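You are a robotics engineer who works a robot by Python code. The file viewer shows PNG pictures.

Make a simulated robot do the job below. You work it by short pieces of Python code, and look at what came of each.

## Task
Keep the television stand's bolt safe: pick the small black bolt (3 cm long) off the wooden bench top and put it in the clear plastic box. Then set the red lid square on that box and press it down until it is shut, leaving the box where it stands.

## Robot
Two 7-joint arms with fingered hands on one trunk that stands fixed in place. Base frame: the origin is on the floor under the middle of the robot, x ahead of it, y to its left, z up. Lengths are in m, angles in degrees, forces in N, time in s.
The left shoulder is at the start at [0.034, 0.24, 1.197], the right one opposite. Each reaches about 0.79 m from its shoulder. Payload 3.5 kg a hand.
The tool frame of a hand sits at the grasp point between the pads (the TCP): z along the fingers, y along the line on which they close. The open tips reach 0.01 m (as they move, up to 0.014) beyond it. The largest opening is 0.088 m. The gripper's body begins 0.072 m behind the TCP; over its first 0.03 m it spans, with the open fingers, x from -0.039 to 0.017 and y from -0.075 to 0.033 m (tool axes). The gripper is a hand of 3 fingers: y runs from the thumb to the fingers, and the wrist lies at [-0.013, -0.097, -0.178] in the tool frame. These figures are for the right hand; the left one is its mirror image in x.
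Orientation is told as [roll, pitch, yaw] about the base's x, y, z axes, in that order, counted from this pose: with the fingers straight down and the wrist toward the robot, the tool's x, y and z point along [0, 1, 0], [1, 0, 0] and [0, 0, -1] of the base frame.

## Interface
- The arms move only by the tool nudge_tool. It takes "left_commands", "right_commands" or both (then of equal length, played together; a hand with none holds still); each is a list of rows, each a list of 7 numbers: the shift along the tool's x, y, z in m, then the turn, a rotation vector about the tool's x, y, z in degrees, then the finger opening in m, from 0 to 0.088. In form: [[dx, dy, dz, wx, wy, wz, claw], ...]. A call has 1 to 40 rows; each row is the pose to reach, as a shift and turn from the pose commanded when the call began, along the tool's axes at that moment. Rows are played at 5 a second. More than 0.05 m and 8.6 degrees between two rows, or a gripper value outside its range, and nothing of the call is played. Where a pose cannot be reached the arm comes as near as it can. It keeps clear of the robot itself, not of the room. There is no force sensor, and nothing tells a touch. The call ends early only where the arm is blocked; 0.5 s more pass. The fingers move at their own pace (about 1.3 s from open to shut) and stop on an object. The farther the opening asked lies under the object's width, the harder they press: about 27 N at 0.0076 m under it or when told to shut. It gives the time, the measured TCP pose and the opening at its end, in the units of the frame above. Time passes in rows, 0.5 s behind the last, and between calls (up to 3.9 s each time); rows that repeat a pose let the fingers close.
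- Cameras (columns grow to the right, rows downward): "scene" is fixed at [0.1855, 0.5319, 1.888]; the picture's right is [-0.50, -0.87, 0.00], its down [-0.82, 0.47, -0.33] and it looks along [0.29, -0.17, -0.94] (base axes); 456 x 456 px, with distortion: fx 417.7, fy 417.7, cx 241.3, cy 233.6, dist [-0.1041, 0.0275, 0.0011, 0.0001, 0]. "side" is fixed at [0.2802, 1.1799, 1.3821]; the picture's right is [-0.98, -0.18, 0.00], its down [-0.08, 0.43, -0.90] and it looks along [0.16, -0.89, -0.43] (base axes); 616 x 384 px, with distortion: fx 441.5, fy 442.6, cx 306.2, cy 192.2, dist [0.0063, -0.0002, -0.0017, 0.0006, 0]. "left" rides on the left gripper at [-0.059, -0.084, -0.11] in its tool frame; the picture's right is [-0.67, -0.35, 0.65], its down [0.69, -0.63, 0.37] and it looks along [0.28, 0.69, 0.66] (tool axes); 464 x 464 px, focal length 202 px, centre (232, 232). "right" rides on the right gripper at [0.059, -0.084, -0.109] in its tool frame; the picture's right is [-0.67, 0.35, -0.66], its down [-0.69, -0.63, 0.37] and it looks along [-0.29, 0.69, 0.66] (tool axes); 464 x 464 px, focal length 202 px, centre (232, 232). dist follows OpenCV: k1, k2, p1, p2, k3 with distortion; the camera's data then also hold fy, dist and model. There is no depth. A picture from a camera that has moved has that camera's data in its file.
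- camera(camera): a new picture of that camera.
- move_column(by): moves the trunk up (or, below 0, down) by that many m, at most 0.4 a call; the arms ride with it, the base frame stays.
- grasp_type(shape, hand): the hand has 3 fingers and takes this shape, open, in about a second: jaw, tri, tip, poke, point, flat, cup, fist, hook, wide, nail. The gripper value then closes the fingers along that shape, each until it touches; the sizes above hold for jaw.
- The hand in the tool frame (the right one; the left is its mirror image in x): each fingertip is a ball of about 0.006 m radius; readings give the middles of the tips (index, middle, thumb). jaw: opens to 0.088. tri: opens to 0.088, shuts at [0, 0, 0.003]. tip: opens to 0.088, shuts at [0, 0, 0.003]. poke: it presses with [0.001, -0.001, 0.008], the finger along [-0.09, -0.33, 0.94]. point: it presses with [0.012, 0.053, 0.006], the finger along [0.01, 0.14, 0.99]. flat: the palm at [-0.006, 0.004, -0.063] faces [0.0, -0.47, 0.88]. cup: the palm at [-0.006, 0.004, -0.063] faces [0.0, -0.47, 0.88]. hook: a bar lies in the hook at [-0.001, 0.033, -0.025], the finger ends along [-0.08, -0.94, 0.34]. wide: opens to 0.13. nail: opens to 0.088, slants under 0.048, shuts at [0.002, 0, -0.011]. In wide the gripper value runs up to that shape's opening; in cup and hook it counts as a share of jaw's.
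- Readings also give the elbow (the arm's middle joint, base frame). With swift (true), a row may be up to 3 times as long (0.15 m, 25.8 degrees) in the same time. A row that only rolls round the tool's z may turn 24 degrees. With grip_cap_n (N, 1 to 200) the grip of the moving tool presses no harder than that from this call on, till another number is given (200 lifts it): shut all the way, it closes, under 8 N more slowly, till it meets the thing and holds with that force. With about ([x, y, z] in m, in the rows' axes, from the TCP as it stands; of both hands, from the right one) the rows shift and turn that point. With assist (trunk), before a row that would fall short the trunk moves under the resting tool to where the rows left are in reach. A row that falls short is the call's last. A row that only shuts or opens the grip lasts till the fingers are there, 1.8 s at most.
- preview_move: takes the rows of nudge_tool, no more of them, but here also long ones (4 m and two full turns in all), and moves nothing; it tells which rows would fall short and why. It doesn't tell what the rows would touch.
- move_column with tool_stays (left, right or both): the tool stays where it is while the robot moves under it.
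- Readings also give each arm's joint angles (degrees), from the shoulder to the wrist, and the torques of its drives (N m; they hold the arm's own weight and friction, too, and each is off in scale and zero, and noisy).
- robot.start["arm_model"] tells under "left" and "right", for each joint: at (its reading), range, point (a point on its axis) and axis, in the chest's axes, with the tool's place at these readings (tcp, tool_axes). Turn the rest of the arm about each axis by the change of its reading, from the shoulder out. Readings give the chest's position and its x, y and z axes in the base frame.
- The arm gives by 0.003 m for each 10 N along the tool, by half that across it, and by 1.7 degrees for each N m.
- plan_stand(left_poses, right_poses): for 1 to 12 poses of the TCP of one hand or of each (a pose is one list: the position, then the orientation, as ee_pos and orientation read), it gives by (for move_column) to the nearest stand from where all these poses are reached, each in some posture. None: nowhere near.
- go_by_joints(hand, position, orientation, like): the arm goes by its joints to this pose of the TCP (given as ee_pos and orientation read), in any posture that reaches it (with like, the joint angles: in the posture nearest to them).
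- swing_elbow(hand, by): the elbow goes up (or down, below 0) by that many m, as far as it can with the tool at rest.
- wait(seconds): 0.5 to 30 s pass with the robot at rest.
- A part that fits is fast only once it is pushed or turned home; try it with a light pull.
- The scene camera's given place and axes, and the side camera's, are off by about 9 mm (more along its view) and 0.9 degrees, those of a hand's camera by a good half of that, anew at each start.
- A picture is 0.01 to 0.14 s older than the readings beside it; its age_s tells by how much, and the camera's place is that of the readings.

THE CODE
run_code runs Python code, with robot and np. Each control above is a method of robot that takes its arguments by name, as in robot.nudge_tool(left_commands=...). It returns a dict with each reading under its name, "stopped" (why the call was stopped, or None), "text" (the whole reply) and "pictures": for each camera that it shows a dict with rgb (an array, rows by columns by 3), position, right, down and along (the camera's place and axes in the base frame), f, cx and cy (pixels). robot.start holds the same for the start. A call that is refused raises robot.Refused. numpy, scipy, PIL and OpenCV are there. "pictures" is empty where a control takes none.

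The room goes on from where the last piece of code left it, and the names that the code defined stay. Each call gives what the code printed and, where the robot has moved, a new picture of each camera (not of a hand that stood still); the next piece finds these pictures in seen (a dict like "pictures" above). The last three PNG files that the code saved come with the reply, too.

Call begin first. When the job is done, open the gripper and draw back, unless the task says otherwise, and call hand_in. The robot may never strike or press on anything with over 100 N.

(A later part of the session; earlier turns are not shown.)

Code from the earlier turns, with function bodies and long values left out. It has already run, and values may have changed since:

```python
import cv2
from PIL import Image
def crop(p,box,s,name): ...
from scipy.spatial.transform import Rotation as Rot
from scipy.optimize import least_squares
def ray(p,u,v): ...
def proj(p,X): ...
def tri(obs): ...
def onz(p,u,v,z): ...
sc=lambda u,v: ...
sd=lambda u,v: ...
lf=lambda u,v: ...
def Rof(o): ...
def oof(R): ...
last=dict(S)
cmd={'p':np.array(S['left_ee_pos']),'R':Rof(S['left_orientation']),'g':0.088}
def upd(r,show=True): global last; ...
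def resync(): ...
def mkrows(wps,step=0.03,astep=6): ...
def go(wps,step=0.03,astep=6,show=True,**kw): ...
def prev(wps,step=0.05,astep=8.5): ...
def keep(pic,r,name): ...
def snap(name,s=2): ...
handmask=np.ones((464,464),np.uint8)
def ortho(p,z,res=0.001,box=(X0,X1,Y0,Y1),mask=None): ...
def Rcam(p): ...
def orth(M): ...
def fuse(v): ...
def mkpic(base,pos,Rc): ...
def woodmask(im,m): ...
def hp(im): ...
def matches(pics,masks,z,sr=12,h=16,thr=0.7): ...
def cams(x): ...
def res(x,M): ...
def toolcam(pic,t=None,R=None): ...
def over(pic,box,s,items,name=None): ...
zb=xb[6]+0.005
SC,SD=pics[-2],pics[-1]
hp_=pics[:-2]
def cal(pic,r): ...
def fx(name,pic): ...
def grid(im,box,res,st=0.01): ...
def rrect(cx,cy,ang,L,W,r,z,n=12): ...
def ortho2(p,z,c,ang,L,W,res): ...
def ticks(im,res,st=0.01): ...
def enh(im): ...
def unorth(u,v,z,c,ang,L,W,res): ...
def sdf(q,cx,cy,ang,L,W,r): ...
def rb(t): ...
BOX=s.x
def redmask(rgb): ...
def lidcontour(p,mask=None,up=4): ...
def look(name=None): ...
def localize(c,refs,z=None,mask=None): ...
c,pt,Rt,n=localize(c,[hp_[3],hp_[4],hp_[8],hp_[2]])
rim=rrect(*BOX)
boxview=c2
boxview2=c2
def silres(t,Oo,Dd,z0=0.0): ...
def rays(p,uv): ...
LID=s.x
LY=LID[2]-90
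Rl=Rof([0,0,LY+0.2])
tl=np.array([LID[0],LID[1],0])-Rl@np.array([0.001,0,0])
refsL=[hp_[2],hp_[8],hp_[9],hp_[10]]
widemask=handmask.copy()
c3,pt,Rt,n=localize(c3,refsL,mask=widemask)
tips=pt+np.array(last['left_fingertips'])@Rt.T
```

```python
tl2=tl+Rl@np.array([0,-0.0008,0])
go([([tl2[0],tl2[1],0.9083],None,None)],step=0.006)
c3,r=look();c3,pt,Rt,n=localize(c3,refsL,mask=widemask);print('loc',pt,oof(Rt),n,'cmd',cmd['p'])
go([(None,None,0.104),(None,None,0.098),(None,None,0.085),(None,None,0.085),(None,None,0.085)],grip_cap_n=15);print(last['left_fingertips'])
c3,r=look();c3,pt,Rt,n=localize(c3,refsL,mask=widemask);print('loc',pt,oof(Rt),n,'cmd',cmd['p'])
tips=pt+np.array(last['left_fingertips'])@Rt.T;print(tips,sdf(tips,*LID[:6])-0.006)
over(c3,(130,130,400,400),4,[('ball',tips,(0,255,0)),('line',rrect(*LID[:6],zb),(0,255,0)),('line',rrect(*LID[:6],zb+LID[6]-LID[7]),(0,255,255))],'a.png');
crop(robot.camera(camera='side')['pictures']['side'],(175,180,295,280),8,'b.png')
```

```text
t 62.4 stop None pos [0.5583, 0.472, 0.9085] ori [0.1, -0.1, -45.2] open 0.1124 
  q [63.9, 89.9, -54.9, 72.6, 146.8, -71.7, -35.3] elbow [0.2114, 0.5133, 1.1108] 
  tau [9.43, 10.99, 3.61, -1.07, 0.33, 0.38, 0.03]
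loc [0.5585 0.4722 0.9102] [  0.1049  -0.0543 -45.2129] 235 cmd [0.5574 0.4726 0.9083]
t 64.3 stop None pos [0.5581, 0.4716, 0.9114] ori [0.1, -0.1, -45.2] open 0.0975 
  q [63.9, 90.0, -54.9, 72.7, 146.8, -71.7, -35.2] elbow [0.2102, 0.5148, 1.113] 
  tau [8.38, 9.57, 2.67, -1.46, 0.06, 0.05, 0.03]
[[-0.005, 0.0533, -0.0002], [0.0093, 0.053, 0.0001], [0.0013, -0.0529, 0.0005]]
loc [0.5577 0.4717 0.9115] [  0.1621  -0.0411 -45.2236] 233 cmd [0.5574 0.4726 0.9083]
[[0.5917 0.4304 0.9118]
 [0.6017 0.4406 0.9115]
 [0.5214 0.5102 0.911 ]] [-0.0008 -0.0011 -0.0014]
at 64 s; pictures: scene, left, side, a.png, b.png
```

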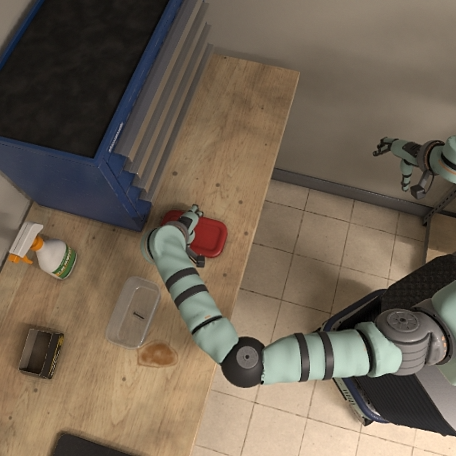

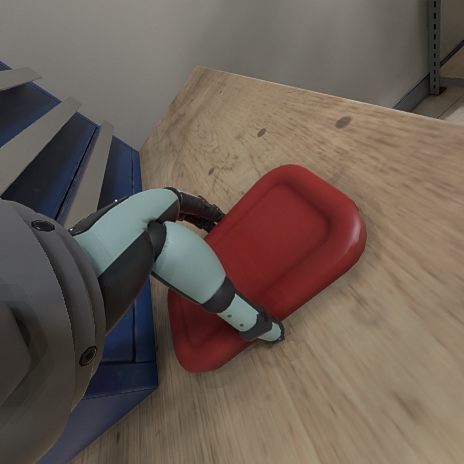

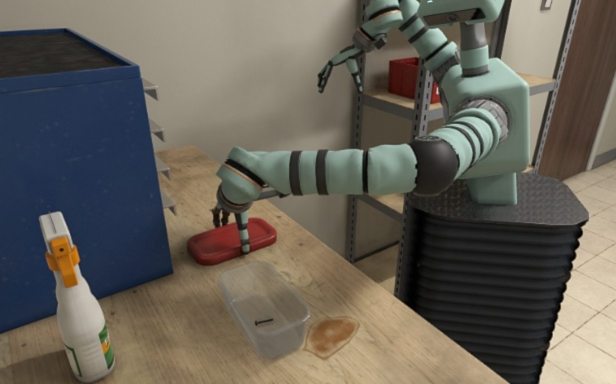

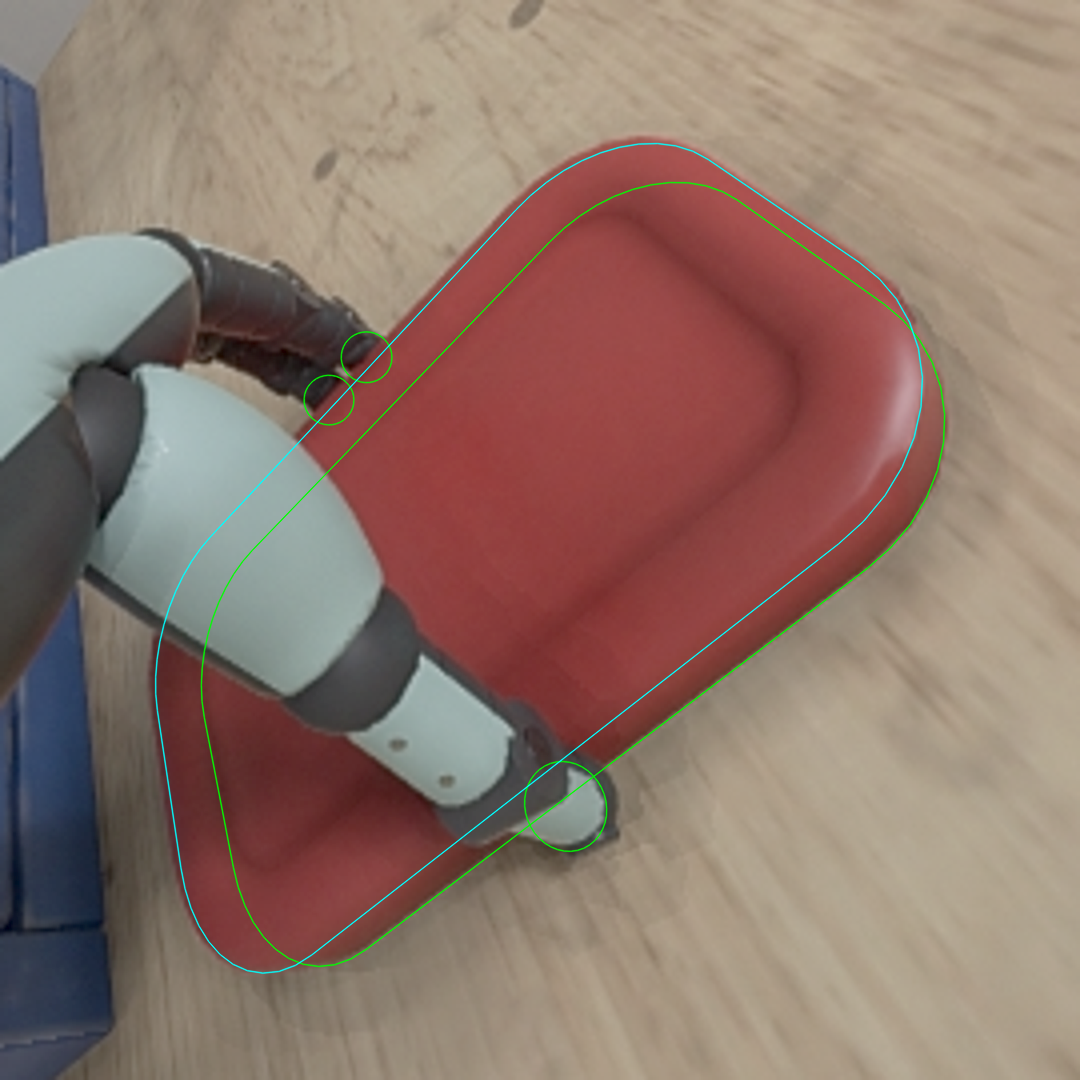

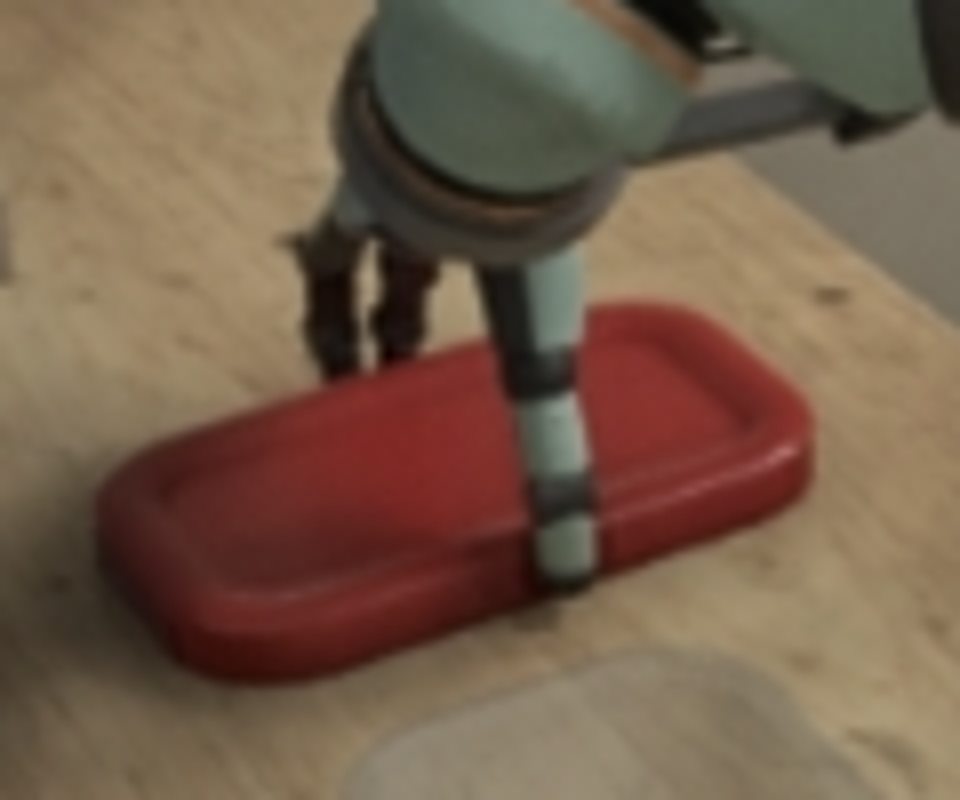

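```python
go([(None,None,0.106)]*2)
go([([tl2[0],tl2[1],0.9055],None,None)]*2)
go([(None,None,0.099),(None,None,0.085),(None,None,0.085),(None,None,0.085)],grip_cap_n=15);print(last['left_fingertips'])
c3,r=look();c3,pt,Rt,n=localize(c3,refsL,mask=widemask);print('loc',pt,oof(Rt),n,'cmd',cmd['p'])
tips=pt+np.array(last['left_fingertips'])@Rt.T;print(tips,sdf(tips,*LID[:6])-0.006)
over(c3,(130,130,400,400),4,[('ball',tips,(0,255,0)),('line',rrect(*LID[:6],zb),(0,255,0)),('line',rrect(*LID[:6],zb+LID[6]-LID[7]),(0,255,255))],'a.png');
crop(robot.camera(camera='side')['pictures']['side'],(175,180,295,280),8,'b.png')
```

```text
t 65.8 stop None pos [0.558, 0.4728, 0.9095] ori [0.1, -0.1, -45.3] open 0.1044 
  q [63.8, 90.0, -54.9, 72.8, 146.8, -71.6, -35.3] elbow [0.2091, 0.5174, 1.1121] 
  tau [8.84, 11.22, 3.83, -1.15, 0.43, 0.37, 0.0]
t 66.6 stop None pos [0.5575, 0.4728, 0.9074] ori [0.1, -0.1, -45.2] open 0.1042 
  q [63.4, 89.9, -54.9, 72.8, 146.7, -71.2, -35.6] elbow [0.2102, 0.5151, 1.1093] 
  tau [9.73, 10.65, 3.96, -1.5, 0.41, 0.34, 0.04]
t 67.9 stop None pos [0.5566, 0.4724, 0.908] ori [0.1, -0.1, -45.3] open 0.0981 
  q [63.4, 89.9, -54.9, 72.7, 146.7, -71.3, -35.6] elbow [0.2102, 0.5151, 1.1093] 
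  tau [8.61, 9.65, 3.33, -1.3, 0.36, 0.23, -0.04]
[[-0.0042, 0.0537, 0.0009], [0.0097, 0.0535, 0.0005], [-0.0001, -0.0525, 0.0003]]
loc [0.5576 0.4722 0.908 ] [  0.141   -0.0789 -45.23  ] 237 cmd [0.5574 0.4726 0.9055]
[[0.5924 0.4311 0.9071]
 [0.6022 0.441  0.9076]
 [0.5206 0.5094 0.9076]] [-0.0008 -0.001  -0.0014]
at 68 s; pictures: scene, left, side, a.png, b.png
```

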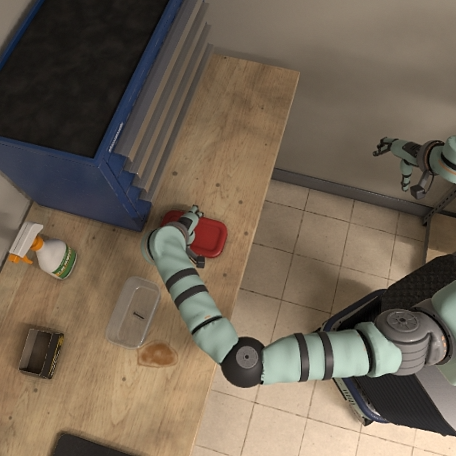

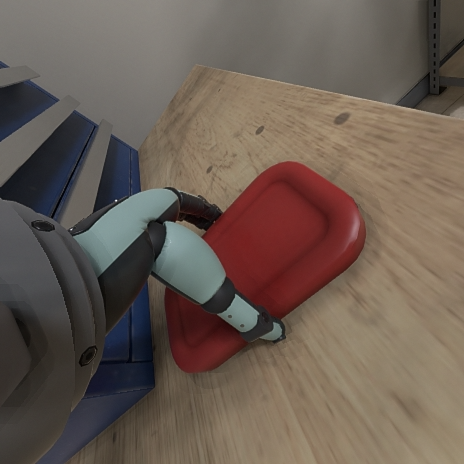

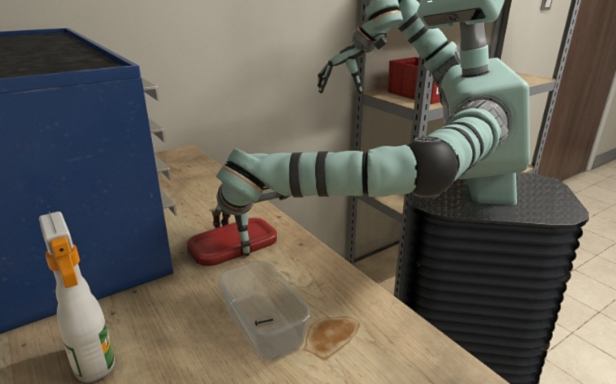

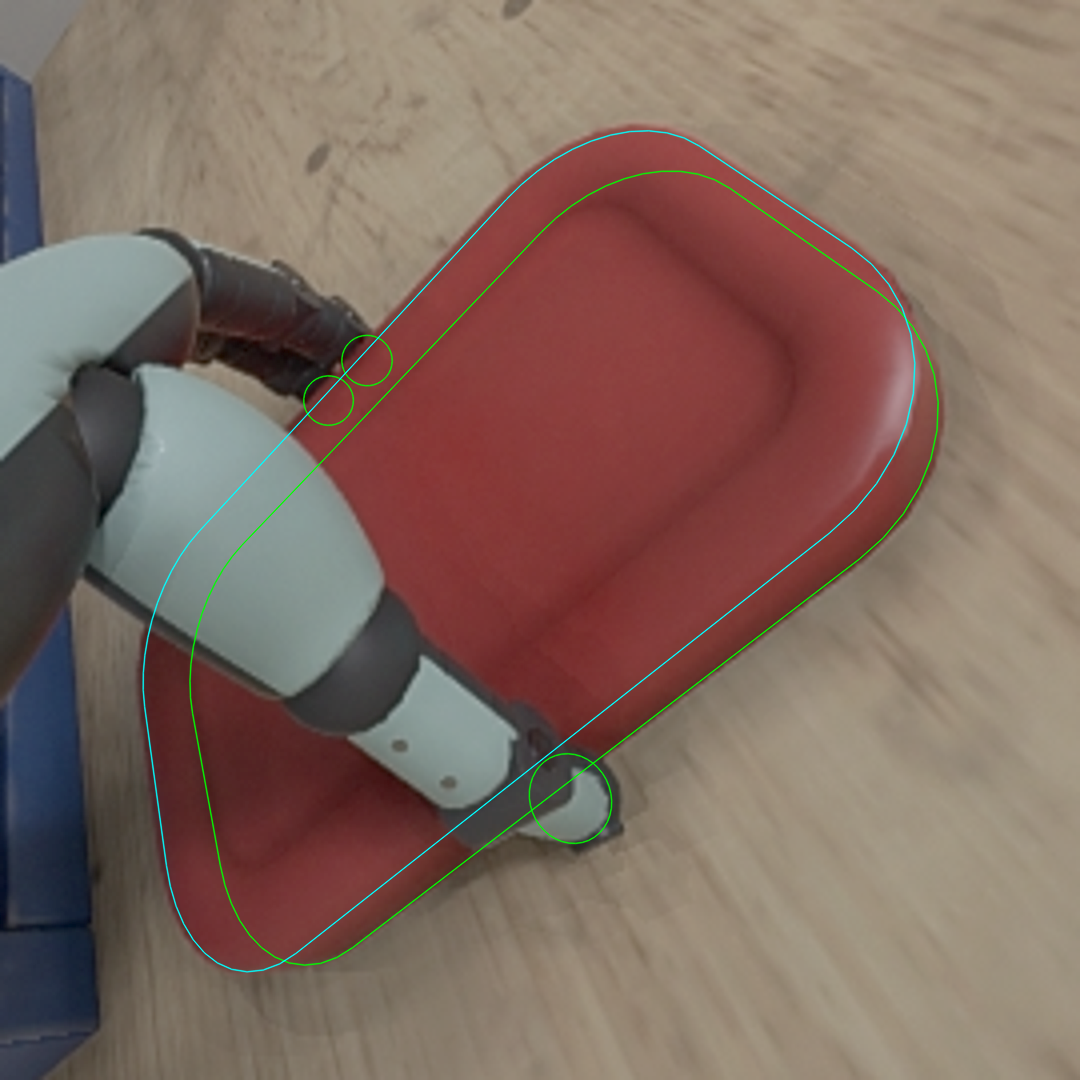

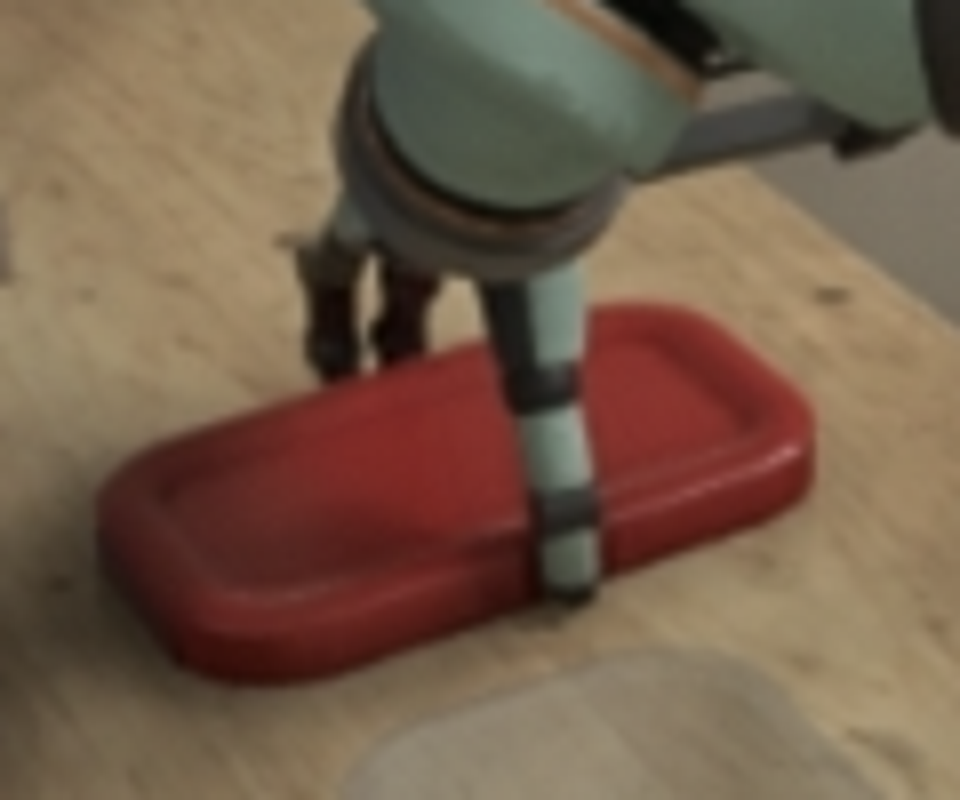

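```python
lidmask=np.ones((464,464),np.uint8)
cv2.fillPoly(lidmask,[np.array([(0,190),(130,180),(185,180),(228,205),(222,228),(208,242),(230,280),(272,302),(292,325),(290,348),(240,353),(205,320),(150,295),(112,335),(95,385),(45,464),(0,464)])],0)
def fitlid(data,T0,prior=(0.01,0.1)):
    # data: list of (origins,dirs) in some frame; T0=(pos,R) of the lid (origin bottom centre, x long, z up)
    Oo=np.concatenate([d[0] for d in data]);Dd=np.concatenate([d[1] for d in data])
    def f(e):
        R=T0[1]@Rot.from_rotvec(e[3:]).as_matrix();p=T0[0]+T0[1]@e[:3]
        r=silres(np.r_[0,0,0,LID[3:]],(Oo-p)@R,Dd@R)/0.0004
        return np.r_[np.sign(r)*np.sqrt(np.log1p(r*r)),e[:3]/prior[0],e[3:]/prior[1]]
    s=least_squares(f,np.zeros(6),x_scale=0.001);e=s.x
    return (T0[0]+T0[1]@e[:3],T0[1]@Rot.from_rotvec(e[3:]).as_matrix()),e,np.median(np.abs(s.fun))*0.4
Rlid=Rot.from_euler('z',LID[2],degrees=True).as_matrix();plid=np.array([LID[0],LID[1],zb])
Tg=(Rt.T@(plid-pt),Rt.T@Rlid);print('expected',Tg)
def inhand(pic,T0):
    tc=toolcam(pic);T,e,m=fitlid([rays(tc,lidcontour(tc,lidmask))],T0)
    print('lid in hand',T[0],'d mm',(e[:3]*1000).round(1),'deg',np.degrees(e[3:]).round(2),'res',round(m,2));return T
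Tg0=inhand(c3,Tg)
go([([tl2[0],tl2[1],0.922],None,None)],step=0.004);print(last['left_fingertips'])
c4,r=look();Tg1=inhand(c4,Tg0)
crop(robot.camera(camera='side')['pictures']['side'],(175,170,295,270),8,'b.png')
```

```text
expected (array([0.0012, 0.0003, 0.0081]), array([[ 1.    , -0.0004,  0.0025],
       [-0.0004, -1.    ,  0.0014],
       [ 0.0025, -0.0014, -1.    ]]))
lid in hand [ 0.0013 -0.0009  0.0057] d mm [0.1 1.3 2.3] deg [ 1.05 -0.5   0.01] res 0.09
t 69.2 stop None pos [0.5574, 0.4717, 0.9239] ori [0.1, -0.1, -45.3] open 0.0981 
  q [65.0, 90.6, -54.4, 72.9, 147.0, -73.5, -33.6] elbow [0.2101, 0.5134, 1.1166] 
  tau [9.2, 11.44, 3.85, -0.89, 0.46, 0.38, 0.01]
[[-0.0046, 0.0532, 0.0001], [0.0097, 0.0535, 0.0005], [0.0002, -0.0521, 0.0003]]
lid in hand [ 0.0016 -0.0012  0.0058] d mm [ 0.4  0.2 -0. ] deg [ 0.32 -1.62 -0.06] res 0.1
at 69 s; pictures: scene, left, side, b.png
```

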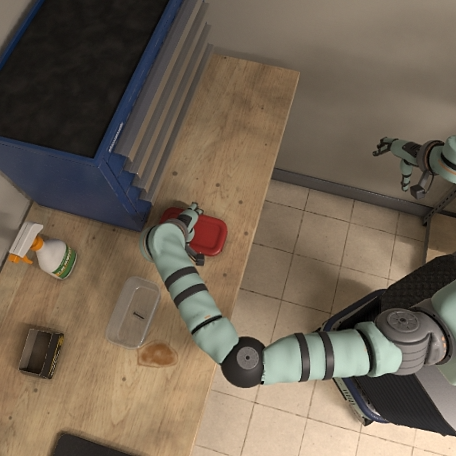

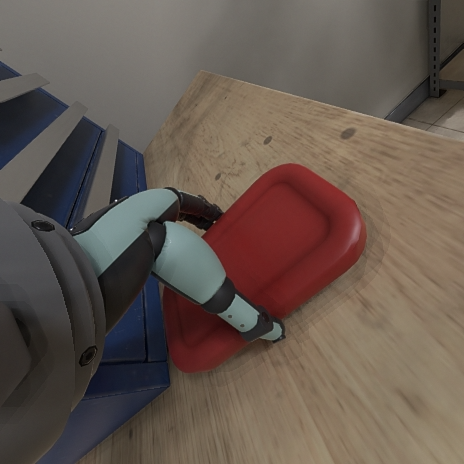

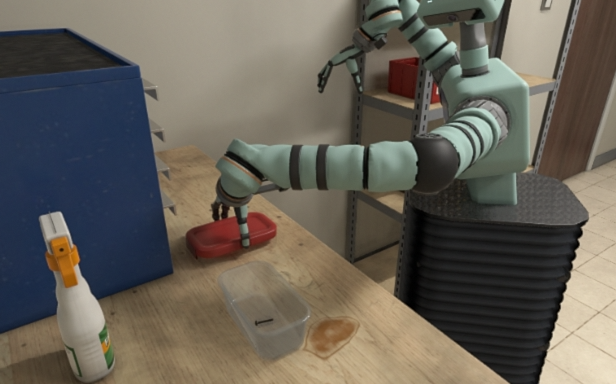

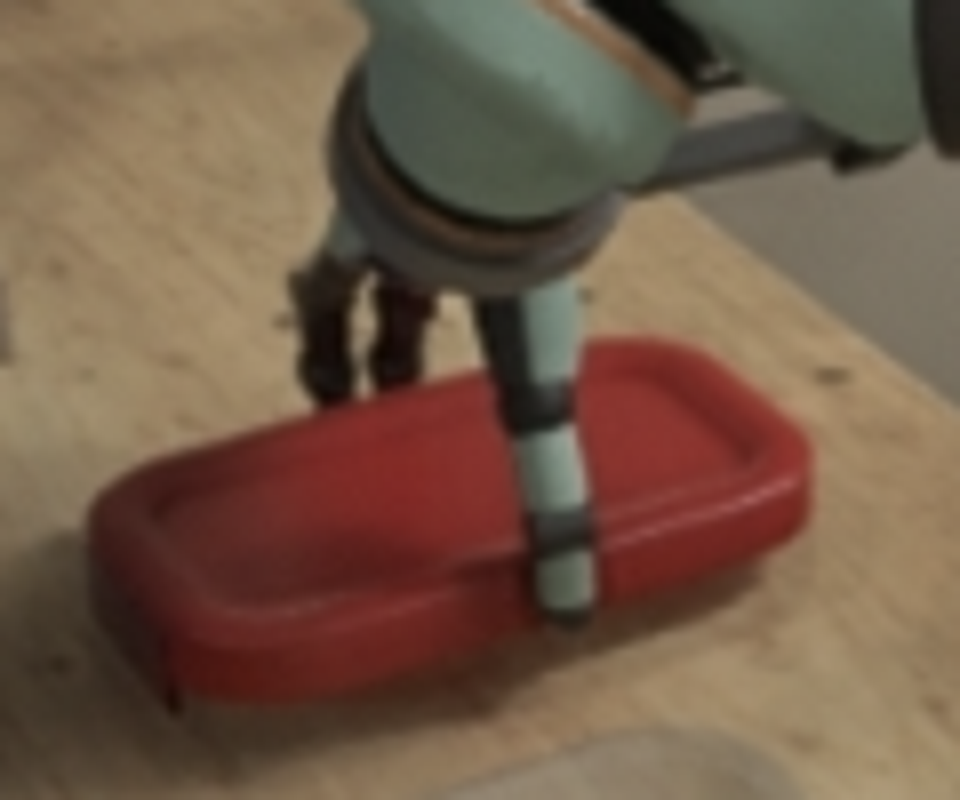

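```python
h=tri([(hp_[8],250,160),(hp_[10],270,167.5),(hp_[2],238.5,135)]);print('handle',h,(h[0][0]+h[0][1])/2**.5)
go([([tl2[0]-0.03,tl2[1]-0.03,0.935],None,None),([tl2[0]-0.04,tl2[1]-0.035,1.0],None,None)],step=0.01)
c4,r=look();Tg2=inhand(c4,Tg1)
crop(robot.camera(camera='side')['pictures']['side'],(185,130,325,240),8,'b.png')
```

```text
handle (array([0.6425, 0.5287, 0.9836]), array([0.0001, 0.0002, 0.0002])) 0.8281851511844611
t 72.0 stop None pos [0.5169, 0.4386, 1.0012] ori [0.1, -0.1, -45.2] open 0.0972 
  q [67.8, 101.3, -50.2, 87.9, 148.7, -76.3, -21.2] elbow [0.1682, 0.52, 1.1578] 
  tau [7.94, 8.78, 4.19, -2.25, 0.4, 0.38, 0.01]
lid in hand [ 0.0014 -0.0025  0.0043] d mm [-0.1  1.3  1.4] deg [ 1.61  2.32 -0.31] res 0.12
at 72 s; pictures: scene, left, side, b.png
```

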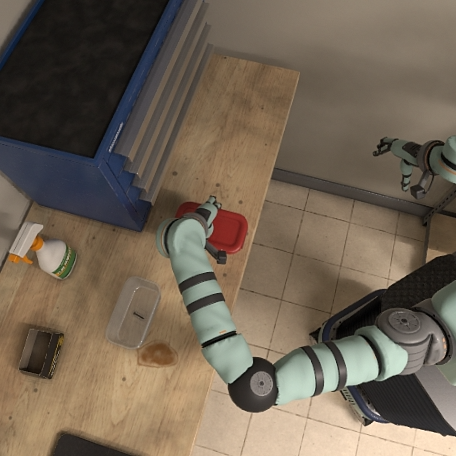

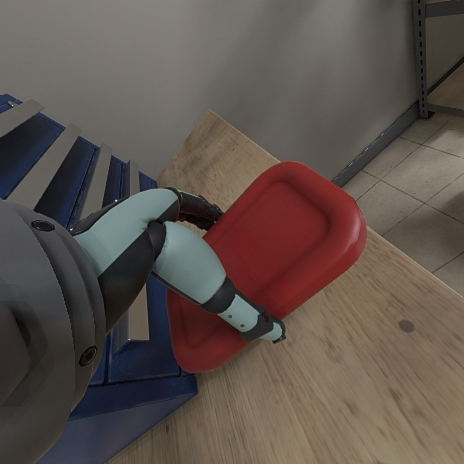

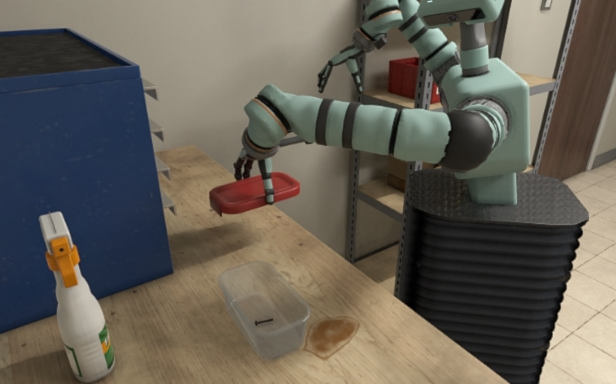

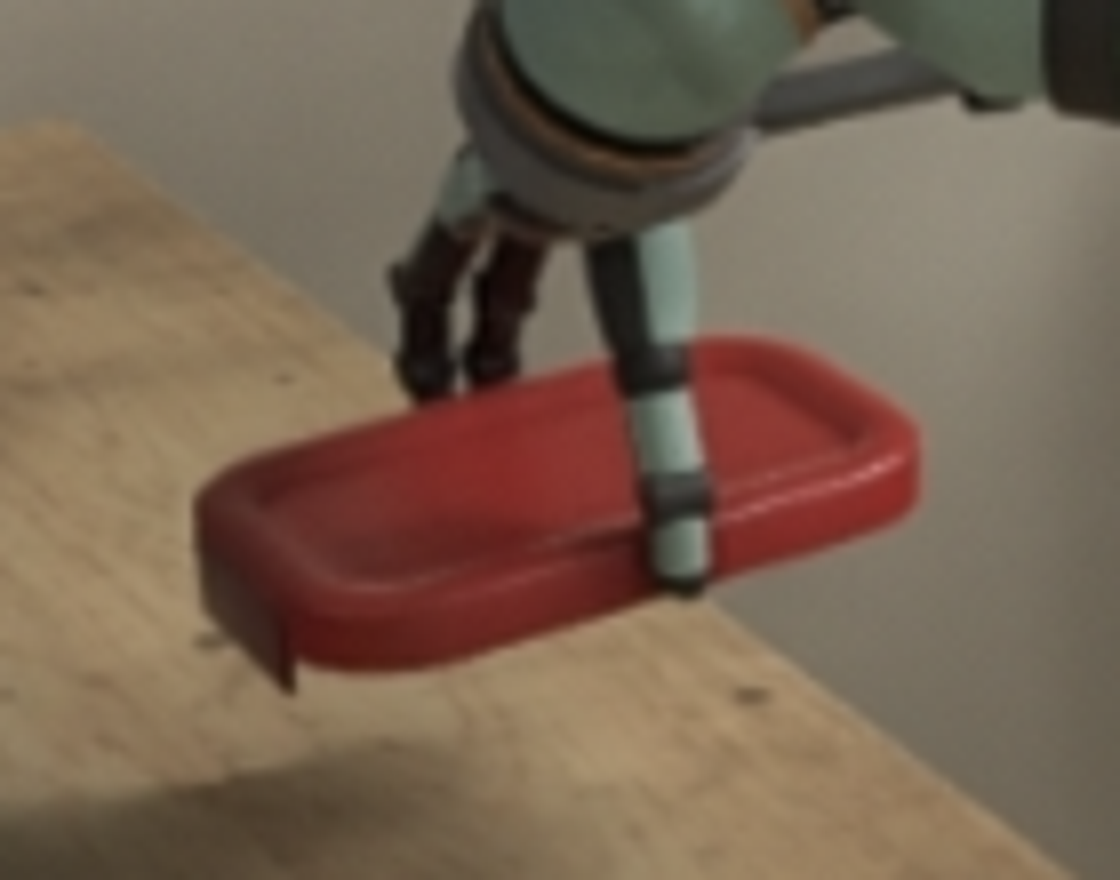

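```python
hold0=c4
go([([0.47,0.51,1.005],[0,0,0],None),([0.445,0.60,1.005],[0,0,42.6],None)],step=0.015,astep=3.5)
c4,r=look();Tg3=inhand(c4,Tg2);print(last['left_fingertips'])
crop(robot.camera(camera='side')['pictures']['side'],(190,170,340,370),6,'b.png')
over(c4,(130,130,400,400),4,[('line',rim,(0,255,0)),('pt',[onz(c4,*q,0.9) for q in lidcontour(c4,lidmask)],(255,255,0))],'a.png');
```

```text
t 77.6 stop None pos [0.4457, 0.5992, 1.0059] ori [0.1, 0.0, 42.2] open 0.0965 
  q [50.6, 125.2, -49.7, 100.6, 106.7, -60.6, 68.1] elbow [0.08, 0.4985, 1.2299] 
  tau [4.36, 12.12, 3.53, -3.69, -0.28, 0.32, 0.0]
lid in hand [ 0.0016 -0.0014  0.0075] d mm [ 0.2 -1.2 -3.1] deg [-1.43 -1.02 -0.37] res 0.17
[[-0.0046, 0.0532, 0.0001], [0.009, 0.0537, 0.0016], [-0.0001, -0.053, -0.001]]
at 78 s; pictures: scene, left, side, b.png, a.png
```

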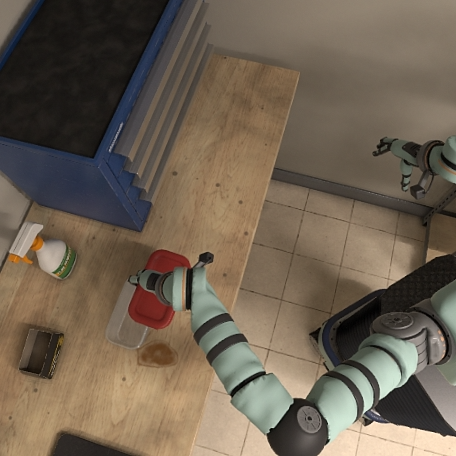

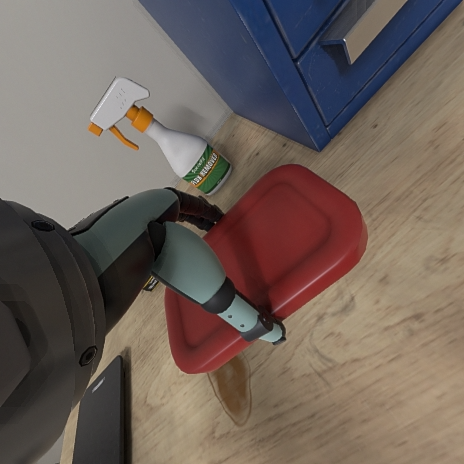

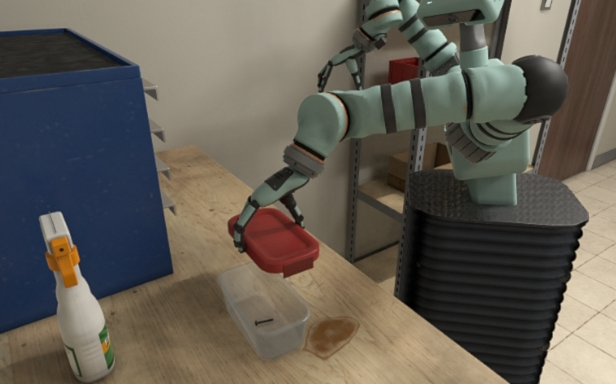

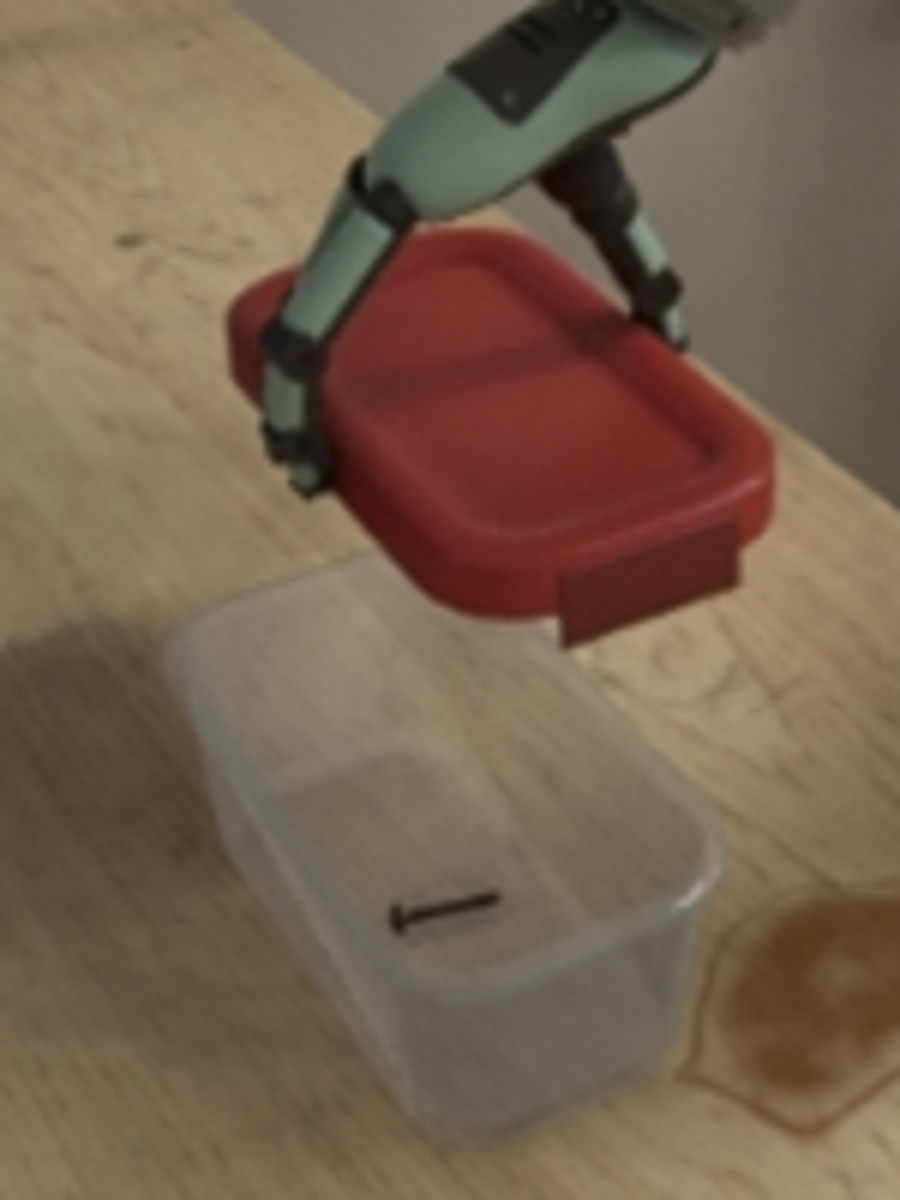

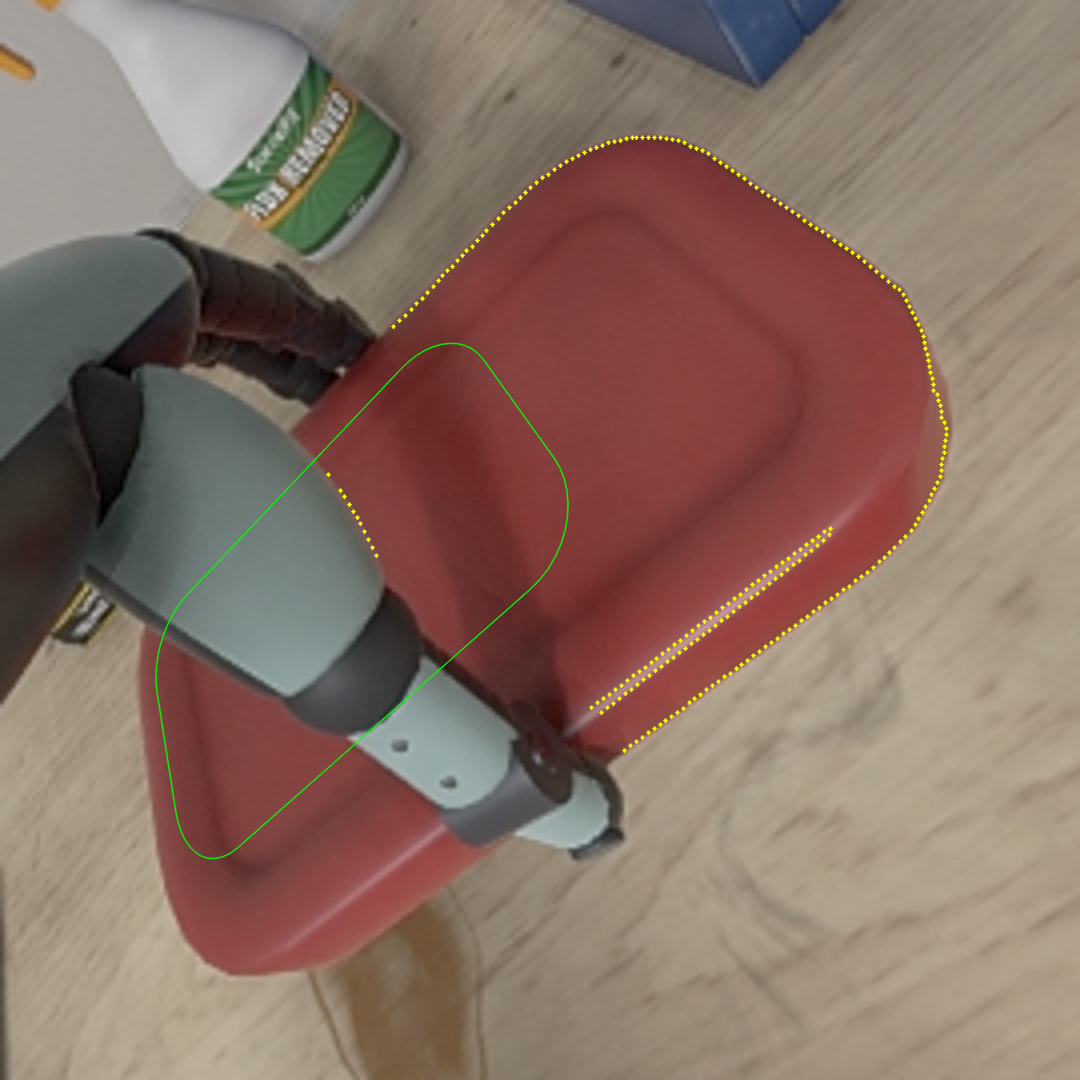

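```python
from scipy.ndimage import map_coordinates
def lidpts(T,shape=None):
    L,W,r,H,e=LID[3:] if shape is None else shape
    Q=[rrect(0,0,0,L,W,r,0)]
    for a in np.linspace(0,np.pi/2,5):
        i=e*(1-np.cos(a));Q.append(rrect(0,0,0,L-2*i,W-2*i,r-i,H-e+e*np.sin(a)))
    return np.concatenate(Q)@T[1].T+T[0]
def edges(p,T,mask=None,sr=5,stp=2.0):
    uv=proj(p,lidpts(T)).astype(np.float32);h=cv2.convexHull(uv)[:,0];ctr=h.mean(0)
    f=p['rgb'].astype(float);lin=f;red=(lin[...,0]-lin[...,1])/(lin[...,0]+lin[...,1]+10);G=f[...,1]
    out=[];H,W=red.shape
    hh=np.r_[h,h[:1]];d=np.r_[0,np.cumsum(np.linalg.norm(np.diff(hh,axis=0),axis=1))]
    S_=np.arange(0,d[-1],stp);Q=np.stack([np.interp(S_,d,hh[:,0]),np.interp(S_,d,hh[:,1])],1)
    Tn=np.roll(Q,-1,0)-np.roll(Q,1,0)
    t=np.arange(-sr-2,sr+2.01,0.25)
    for q,tn in zip(Q,Tn):
        n=np.array([tn[1],-tn[0]]);n/=np.linalg.norm(n)
        if n@(q-ctr)<0:n=-n
        l=q+t[:,None]*n
        if l.min()<1 or l[:,0].max()>W-2 or l[:,1].max()>H-2:continue
        if mask is not None and not mask[l[:,1].round().astype(int),l[:,0].round().astype(int)].all():continue
        a=map_coordinates(red,[l[:,1],l[:,0]],order=1);g=map_coordinates(G,[l[:,1],l[:,0]],order=1)
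        if a[:4].mean()<0.25 or a[-4:].mean()>0.17 or g[-4:].mean()<g[:4].mean()+35:continue
        k=np.argmax((g[4:]-g[:-4])[4:-4])+6
        lo,hi=g[max(k-8,0)],g[min(k+8,len(g)-1)];m=(lo+hi)/2
        js=[j for j in range(max(k-6,0),min(k+6,len(g)-1)) if g[j]<=m<g[j+1]]
        if not js:continue
        j=js[0];out.append(l[j]+(l[j+1]-l[j])*(m-g[j])/(g[j+1]-g[j]))
    return np.array(out).reshape(-1,2)
def fitviews(pm,T,prior=(0.01,0.1),show=True):
    T0=T
    for sr in (5,3):
        E=[edges(p,T,m,sr if p['f']<300 else 3,2.0 if p['f']<300 else 1.0) for p,m in pm]
        T,e,m_=fitlid([rays(p,x) for (p,m),x in zip(pm,E) if len(x)],T0,prior)
    if show: print(' pos',T[0],'euler',Rot.from_matrix(T[1]).as_euler('xyz',degrees=True).round(2),'res',round(m_,2),[len(x) for x in E])
    return T,E
# refit the lid's shape with the same edge finder
pm=[(hp_[k],handmask) for k in (0,2,3,4,8,9,10)]+[(c,handmask),(SC,None),(SD,None)]
E=[edges(p,(plid,Rlid),m,3) for p,m in pm];RR=[rays(p,x) for (p,m),x in zip(pm,E) if len(x)]
s=least_squares(silres,LID,args=(np.concatenate([a[0] for a in RR]),np.concatenate([a[1] for a in RR]),zb),loss='cauchy',f_scale=0.0004,x_scale=[.001,.001,1,.001,.001,.001,.001,.001])
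print(s.x,np.median(np.abs(s.fun)),[round(float(1000*np.median(silres(s.x,o,d,zb))),2) for o,d in RR]);LID=s.x
Rlid=Rot.from_euler('z',LID[2],degrees=True).as_matrix();plid=np.array([LID[0],LID[1],zb])
for p in (c3,hold0,c4):
    Th,E=fitviews([(toolcam(p),lidmask)],Tg)
print('expected at grasp',Rt.T@(plid-pt),Rot.from_matrix(Rt.T@Rlid).as_euler('xyz',degrees=True))
over(c4,(130,130,400,400),4,[('pt',[onz(c4,*q,0.9) for q in E[0]],(255,255,0))],'a.png');
```

```text
[ 0.5587  0.4728 44.8452  0.1705  0.0977  0.0309  0.0162  0.0031] 0.00014030847067854303 [-0.1, -0.04, -0.03, -0.08, 0.01, -0.1, 0.04, 0.06, 0.65, -0.15]
 pos [0.0012 0.0006 0.0081] euler [179.85  -0.13   0.12] res 0.09 [184]
 pos [0.0003 0.0018 0.0113] euler [177.15   0.29  -0.35] res 0.09 [136]
 pos [ 0.0014 -0.0001  0.0097] euler [-179.96    0.84    0.36] res 0.11 [204]
expected at grasp [0.0012 0.0003 0.0081] [-179.9209   -0.1409   -0.0752]
at 78 s; pictures: a.png
```

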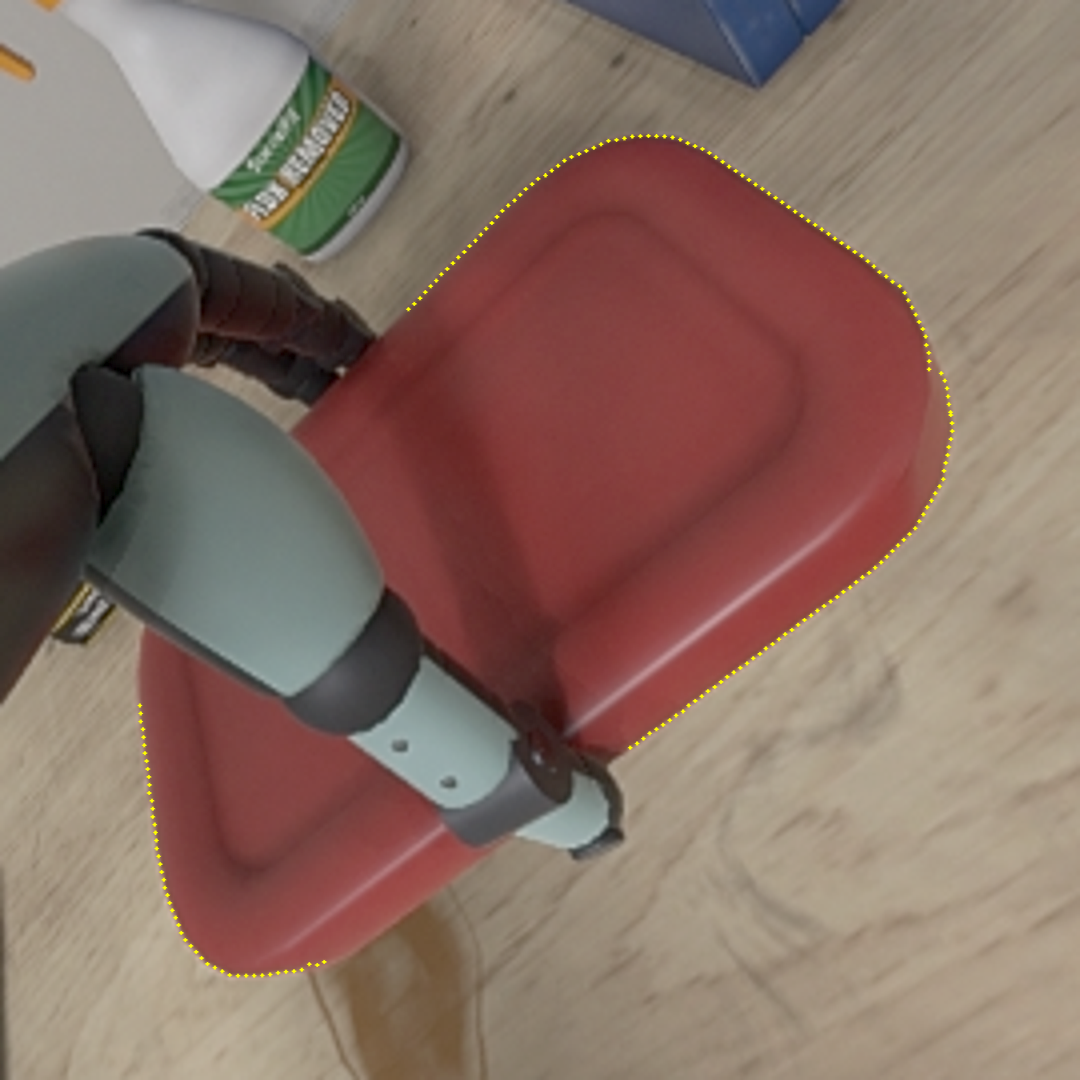

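```python
Th=fitviews([(toolcam(c4),lidmask)],Tg)[0]
refsB=[hp_[4],hp_[5],hp_[6],hp_[7]]
bv=[]
for q in (boxview,boxview2):
    q2,pt_,Rt_,n=localize(q,refsB);print(pt_,oof(Rt_),n,q2['position']-q['position']);bv.append(q2)
def rimtile(p,B,res=1/4500):
    im=np.ascontiguousarray(enh(ortho2(p,B[6],B[:2],B[2],0.19,0.115,res)))
    q=rrect(0,0,0,*B[3:6],0)[:,:2]/res+[0.19/2/res,0.115/2/res]
    for a in np.concatenate([np.linspace(q[i],q[i+1],max(2,int(np.linalg.norm(q[i+1]-q[i])/12)),endpoint=False) for i in range(0,len(q)-1)])[::1]:
        cv2.circle(im,tuple(int(round(b)) for b in a),1,(0,255,0),-1)
    return im
B=BOX.copy();B[5]=0.026
T=[rimtile(p,B) for p in (hp_[4],hp_[5],hp_[6],hp_[7],bv[0],bv[1])]
Image.fromarray(np.concatenate([np.concatenate(T[i:i+2],1) for i in (0,2,4)],0)).save('a.png')
```

```text
pos [ 0.0014 -0.0001  0.0097] euler [-179.96    0.84    0.36] res 0.11 [204]
[0.4394 0.6786 0.9872] [ -0.0662  -0.0321 119.6905] 289 [-0.     -0.0014  0.0014]
[0.4365 0.6831 1.0008] [  0.0178  -0.0284 119.6241] 283 [-0.0007 -0.001  -0.0005]
at 78 s; pictures: a.png
```

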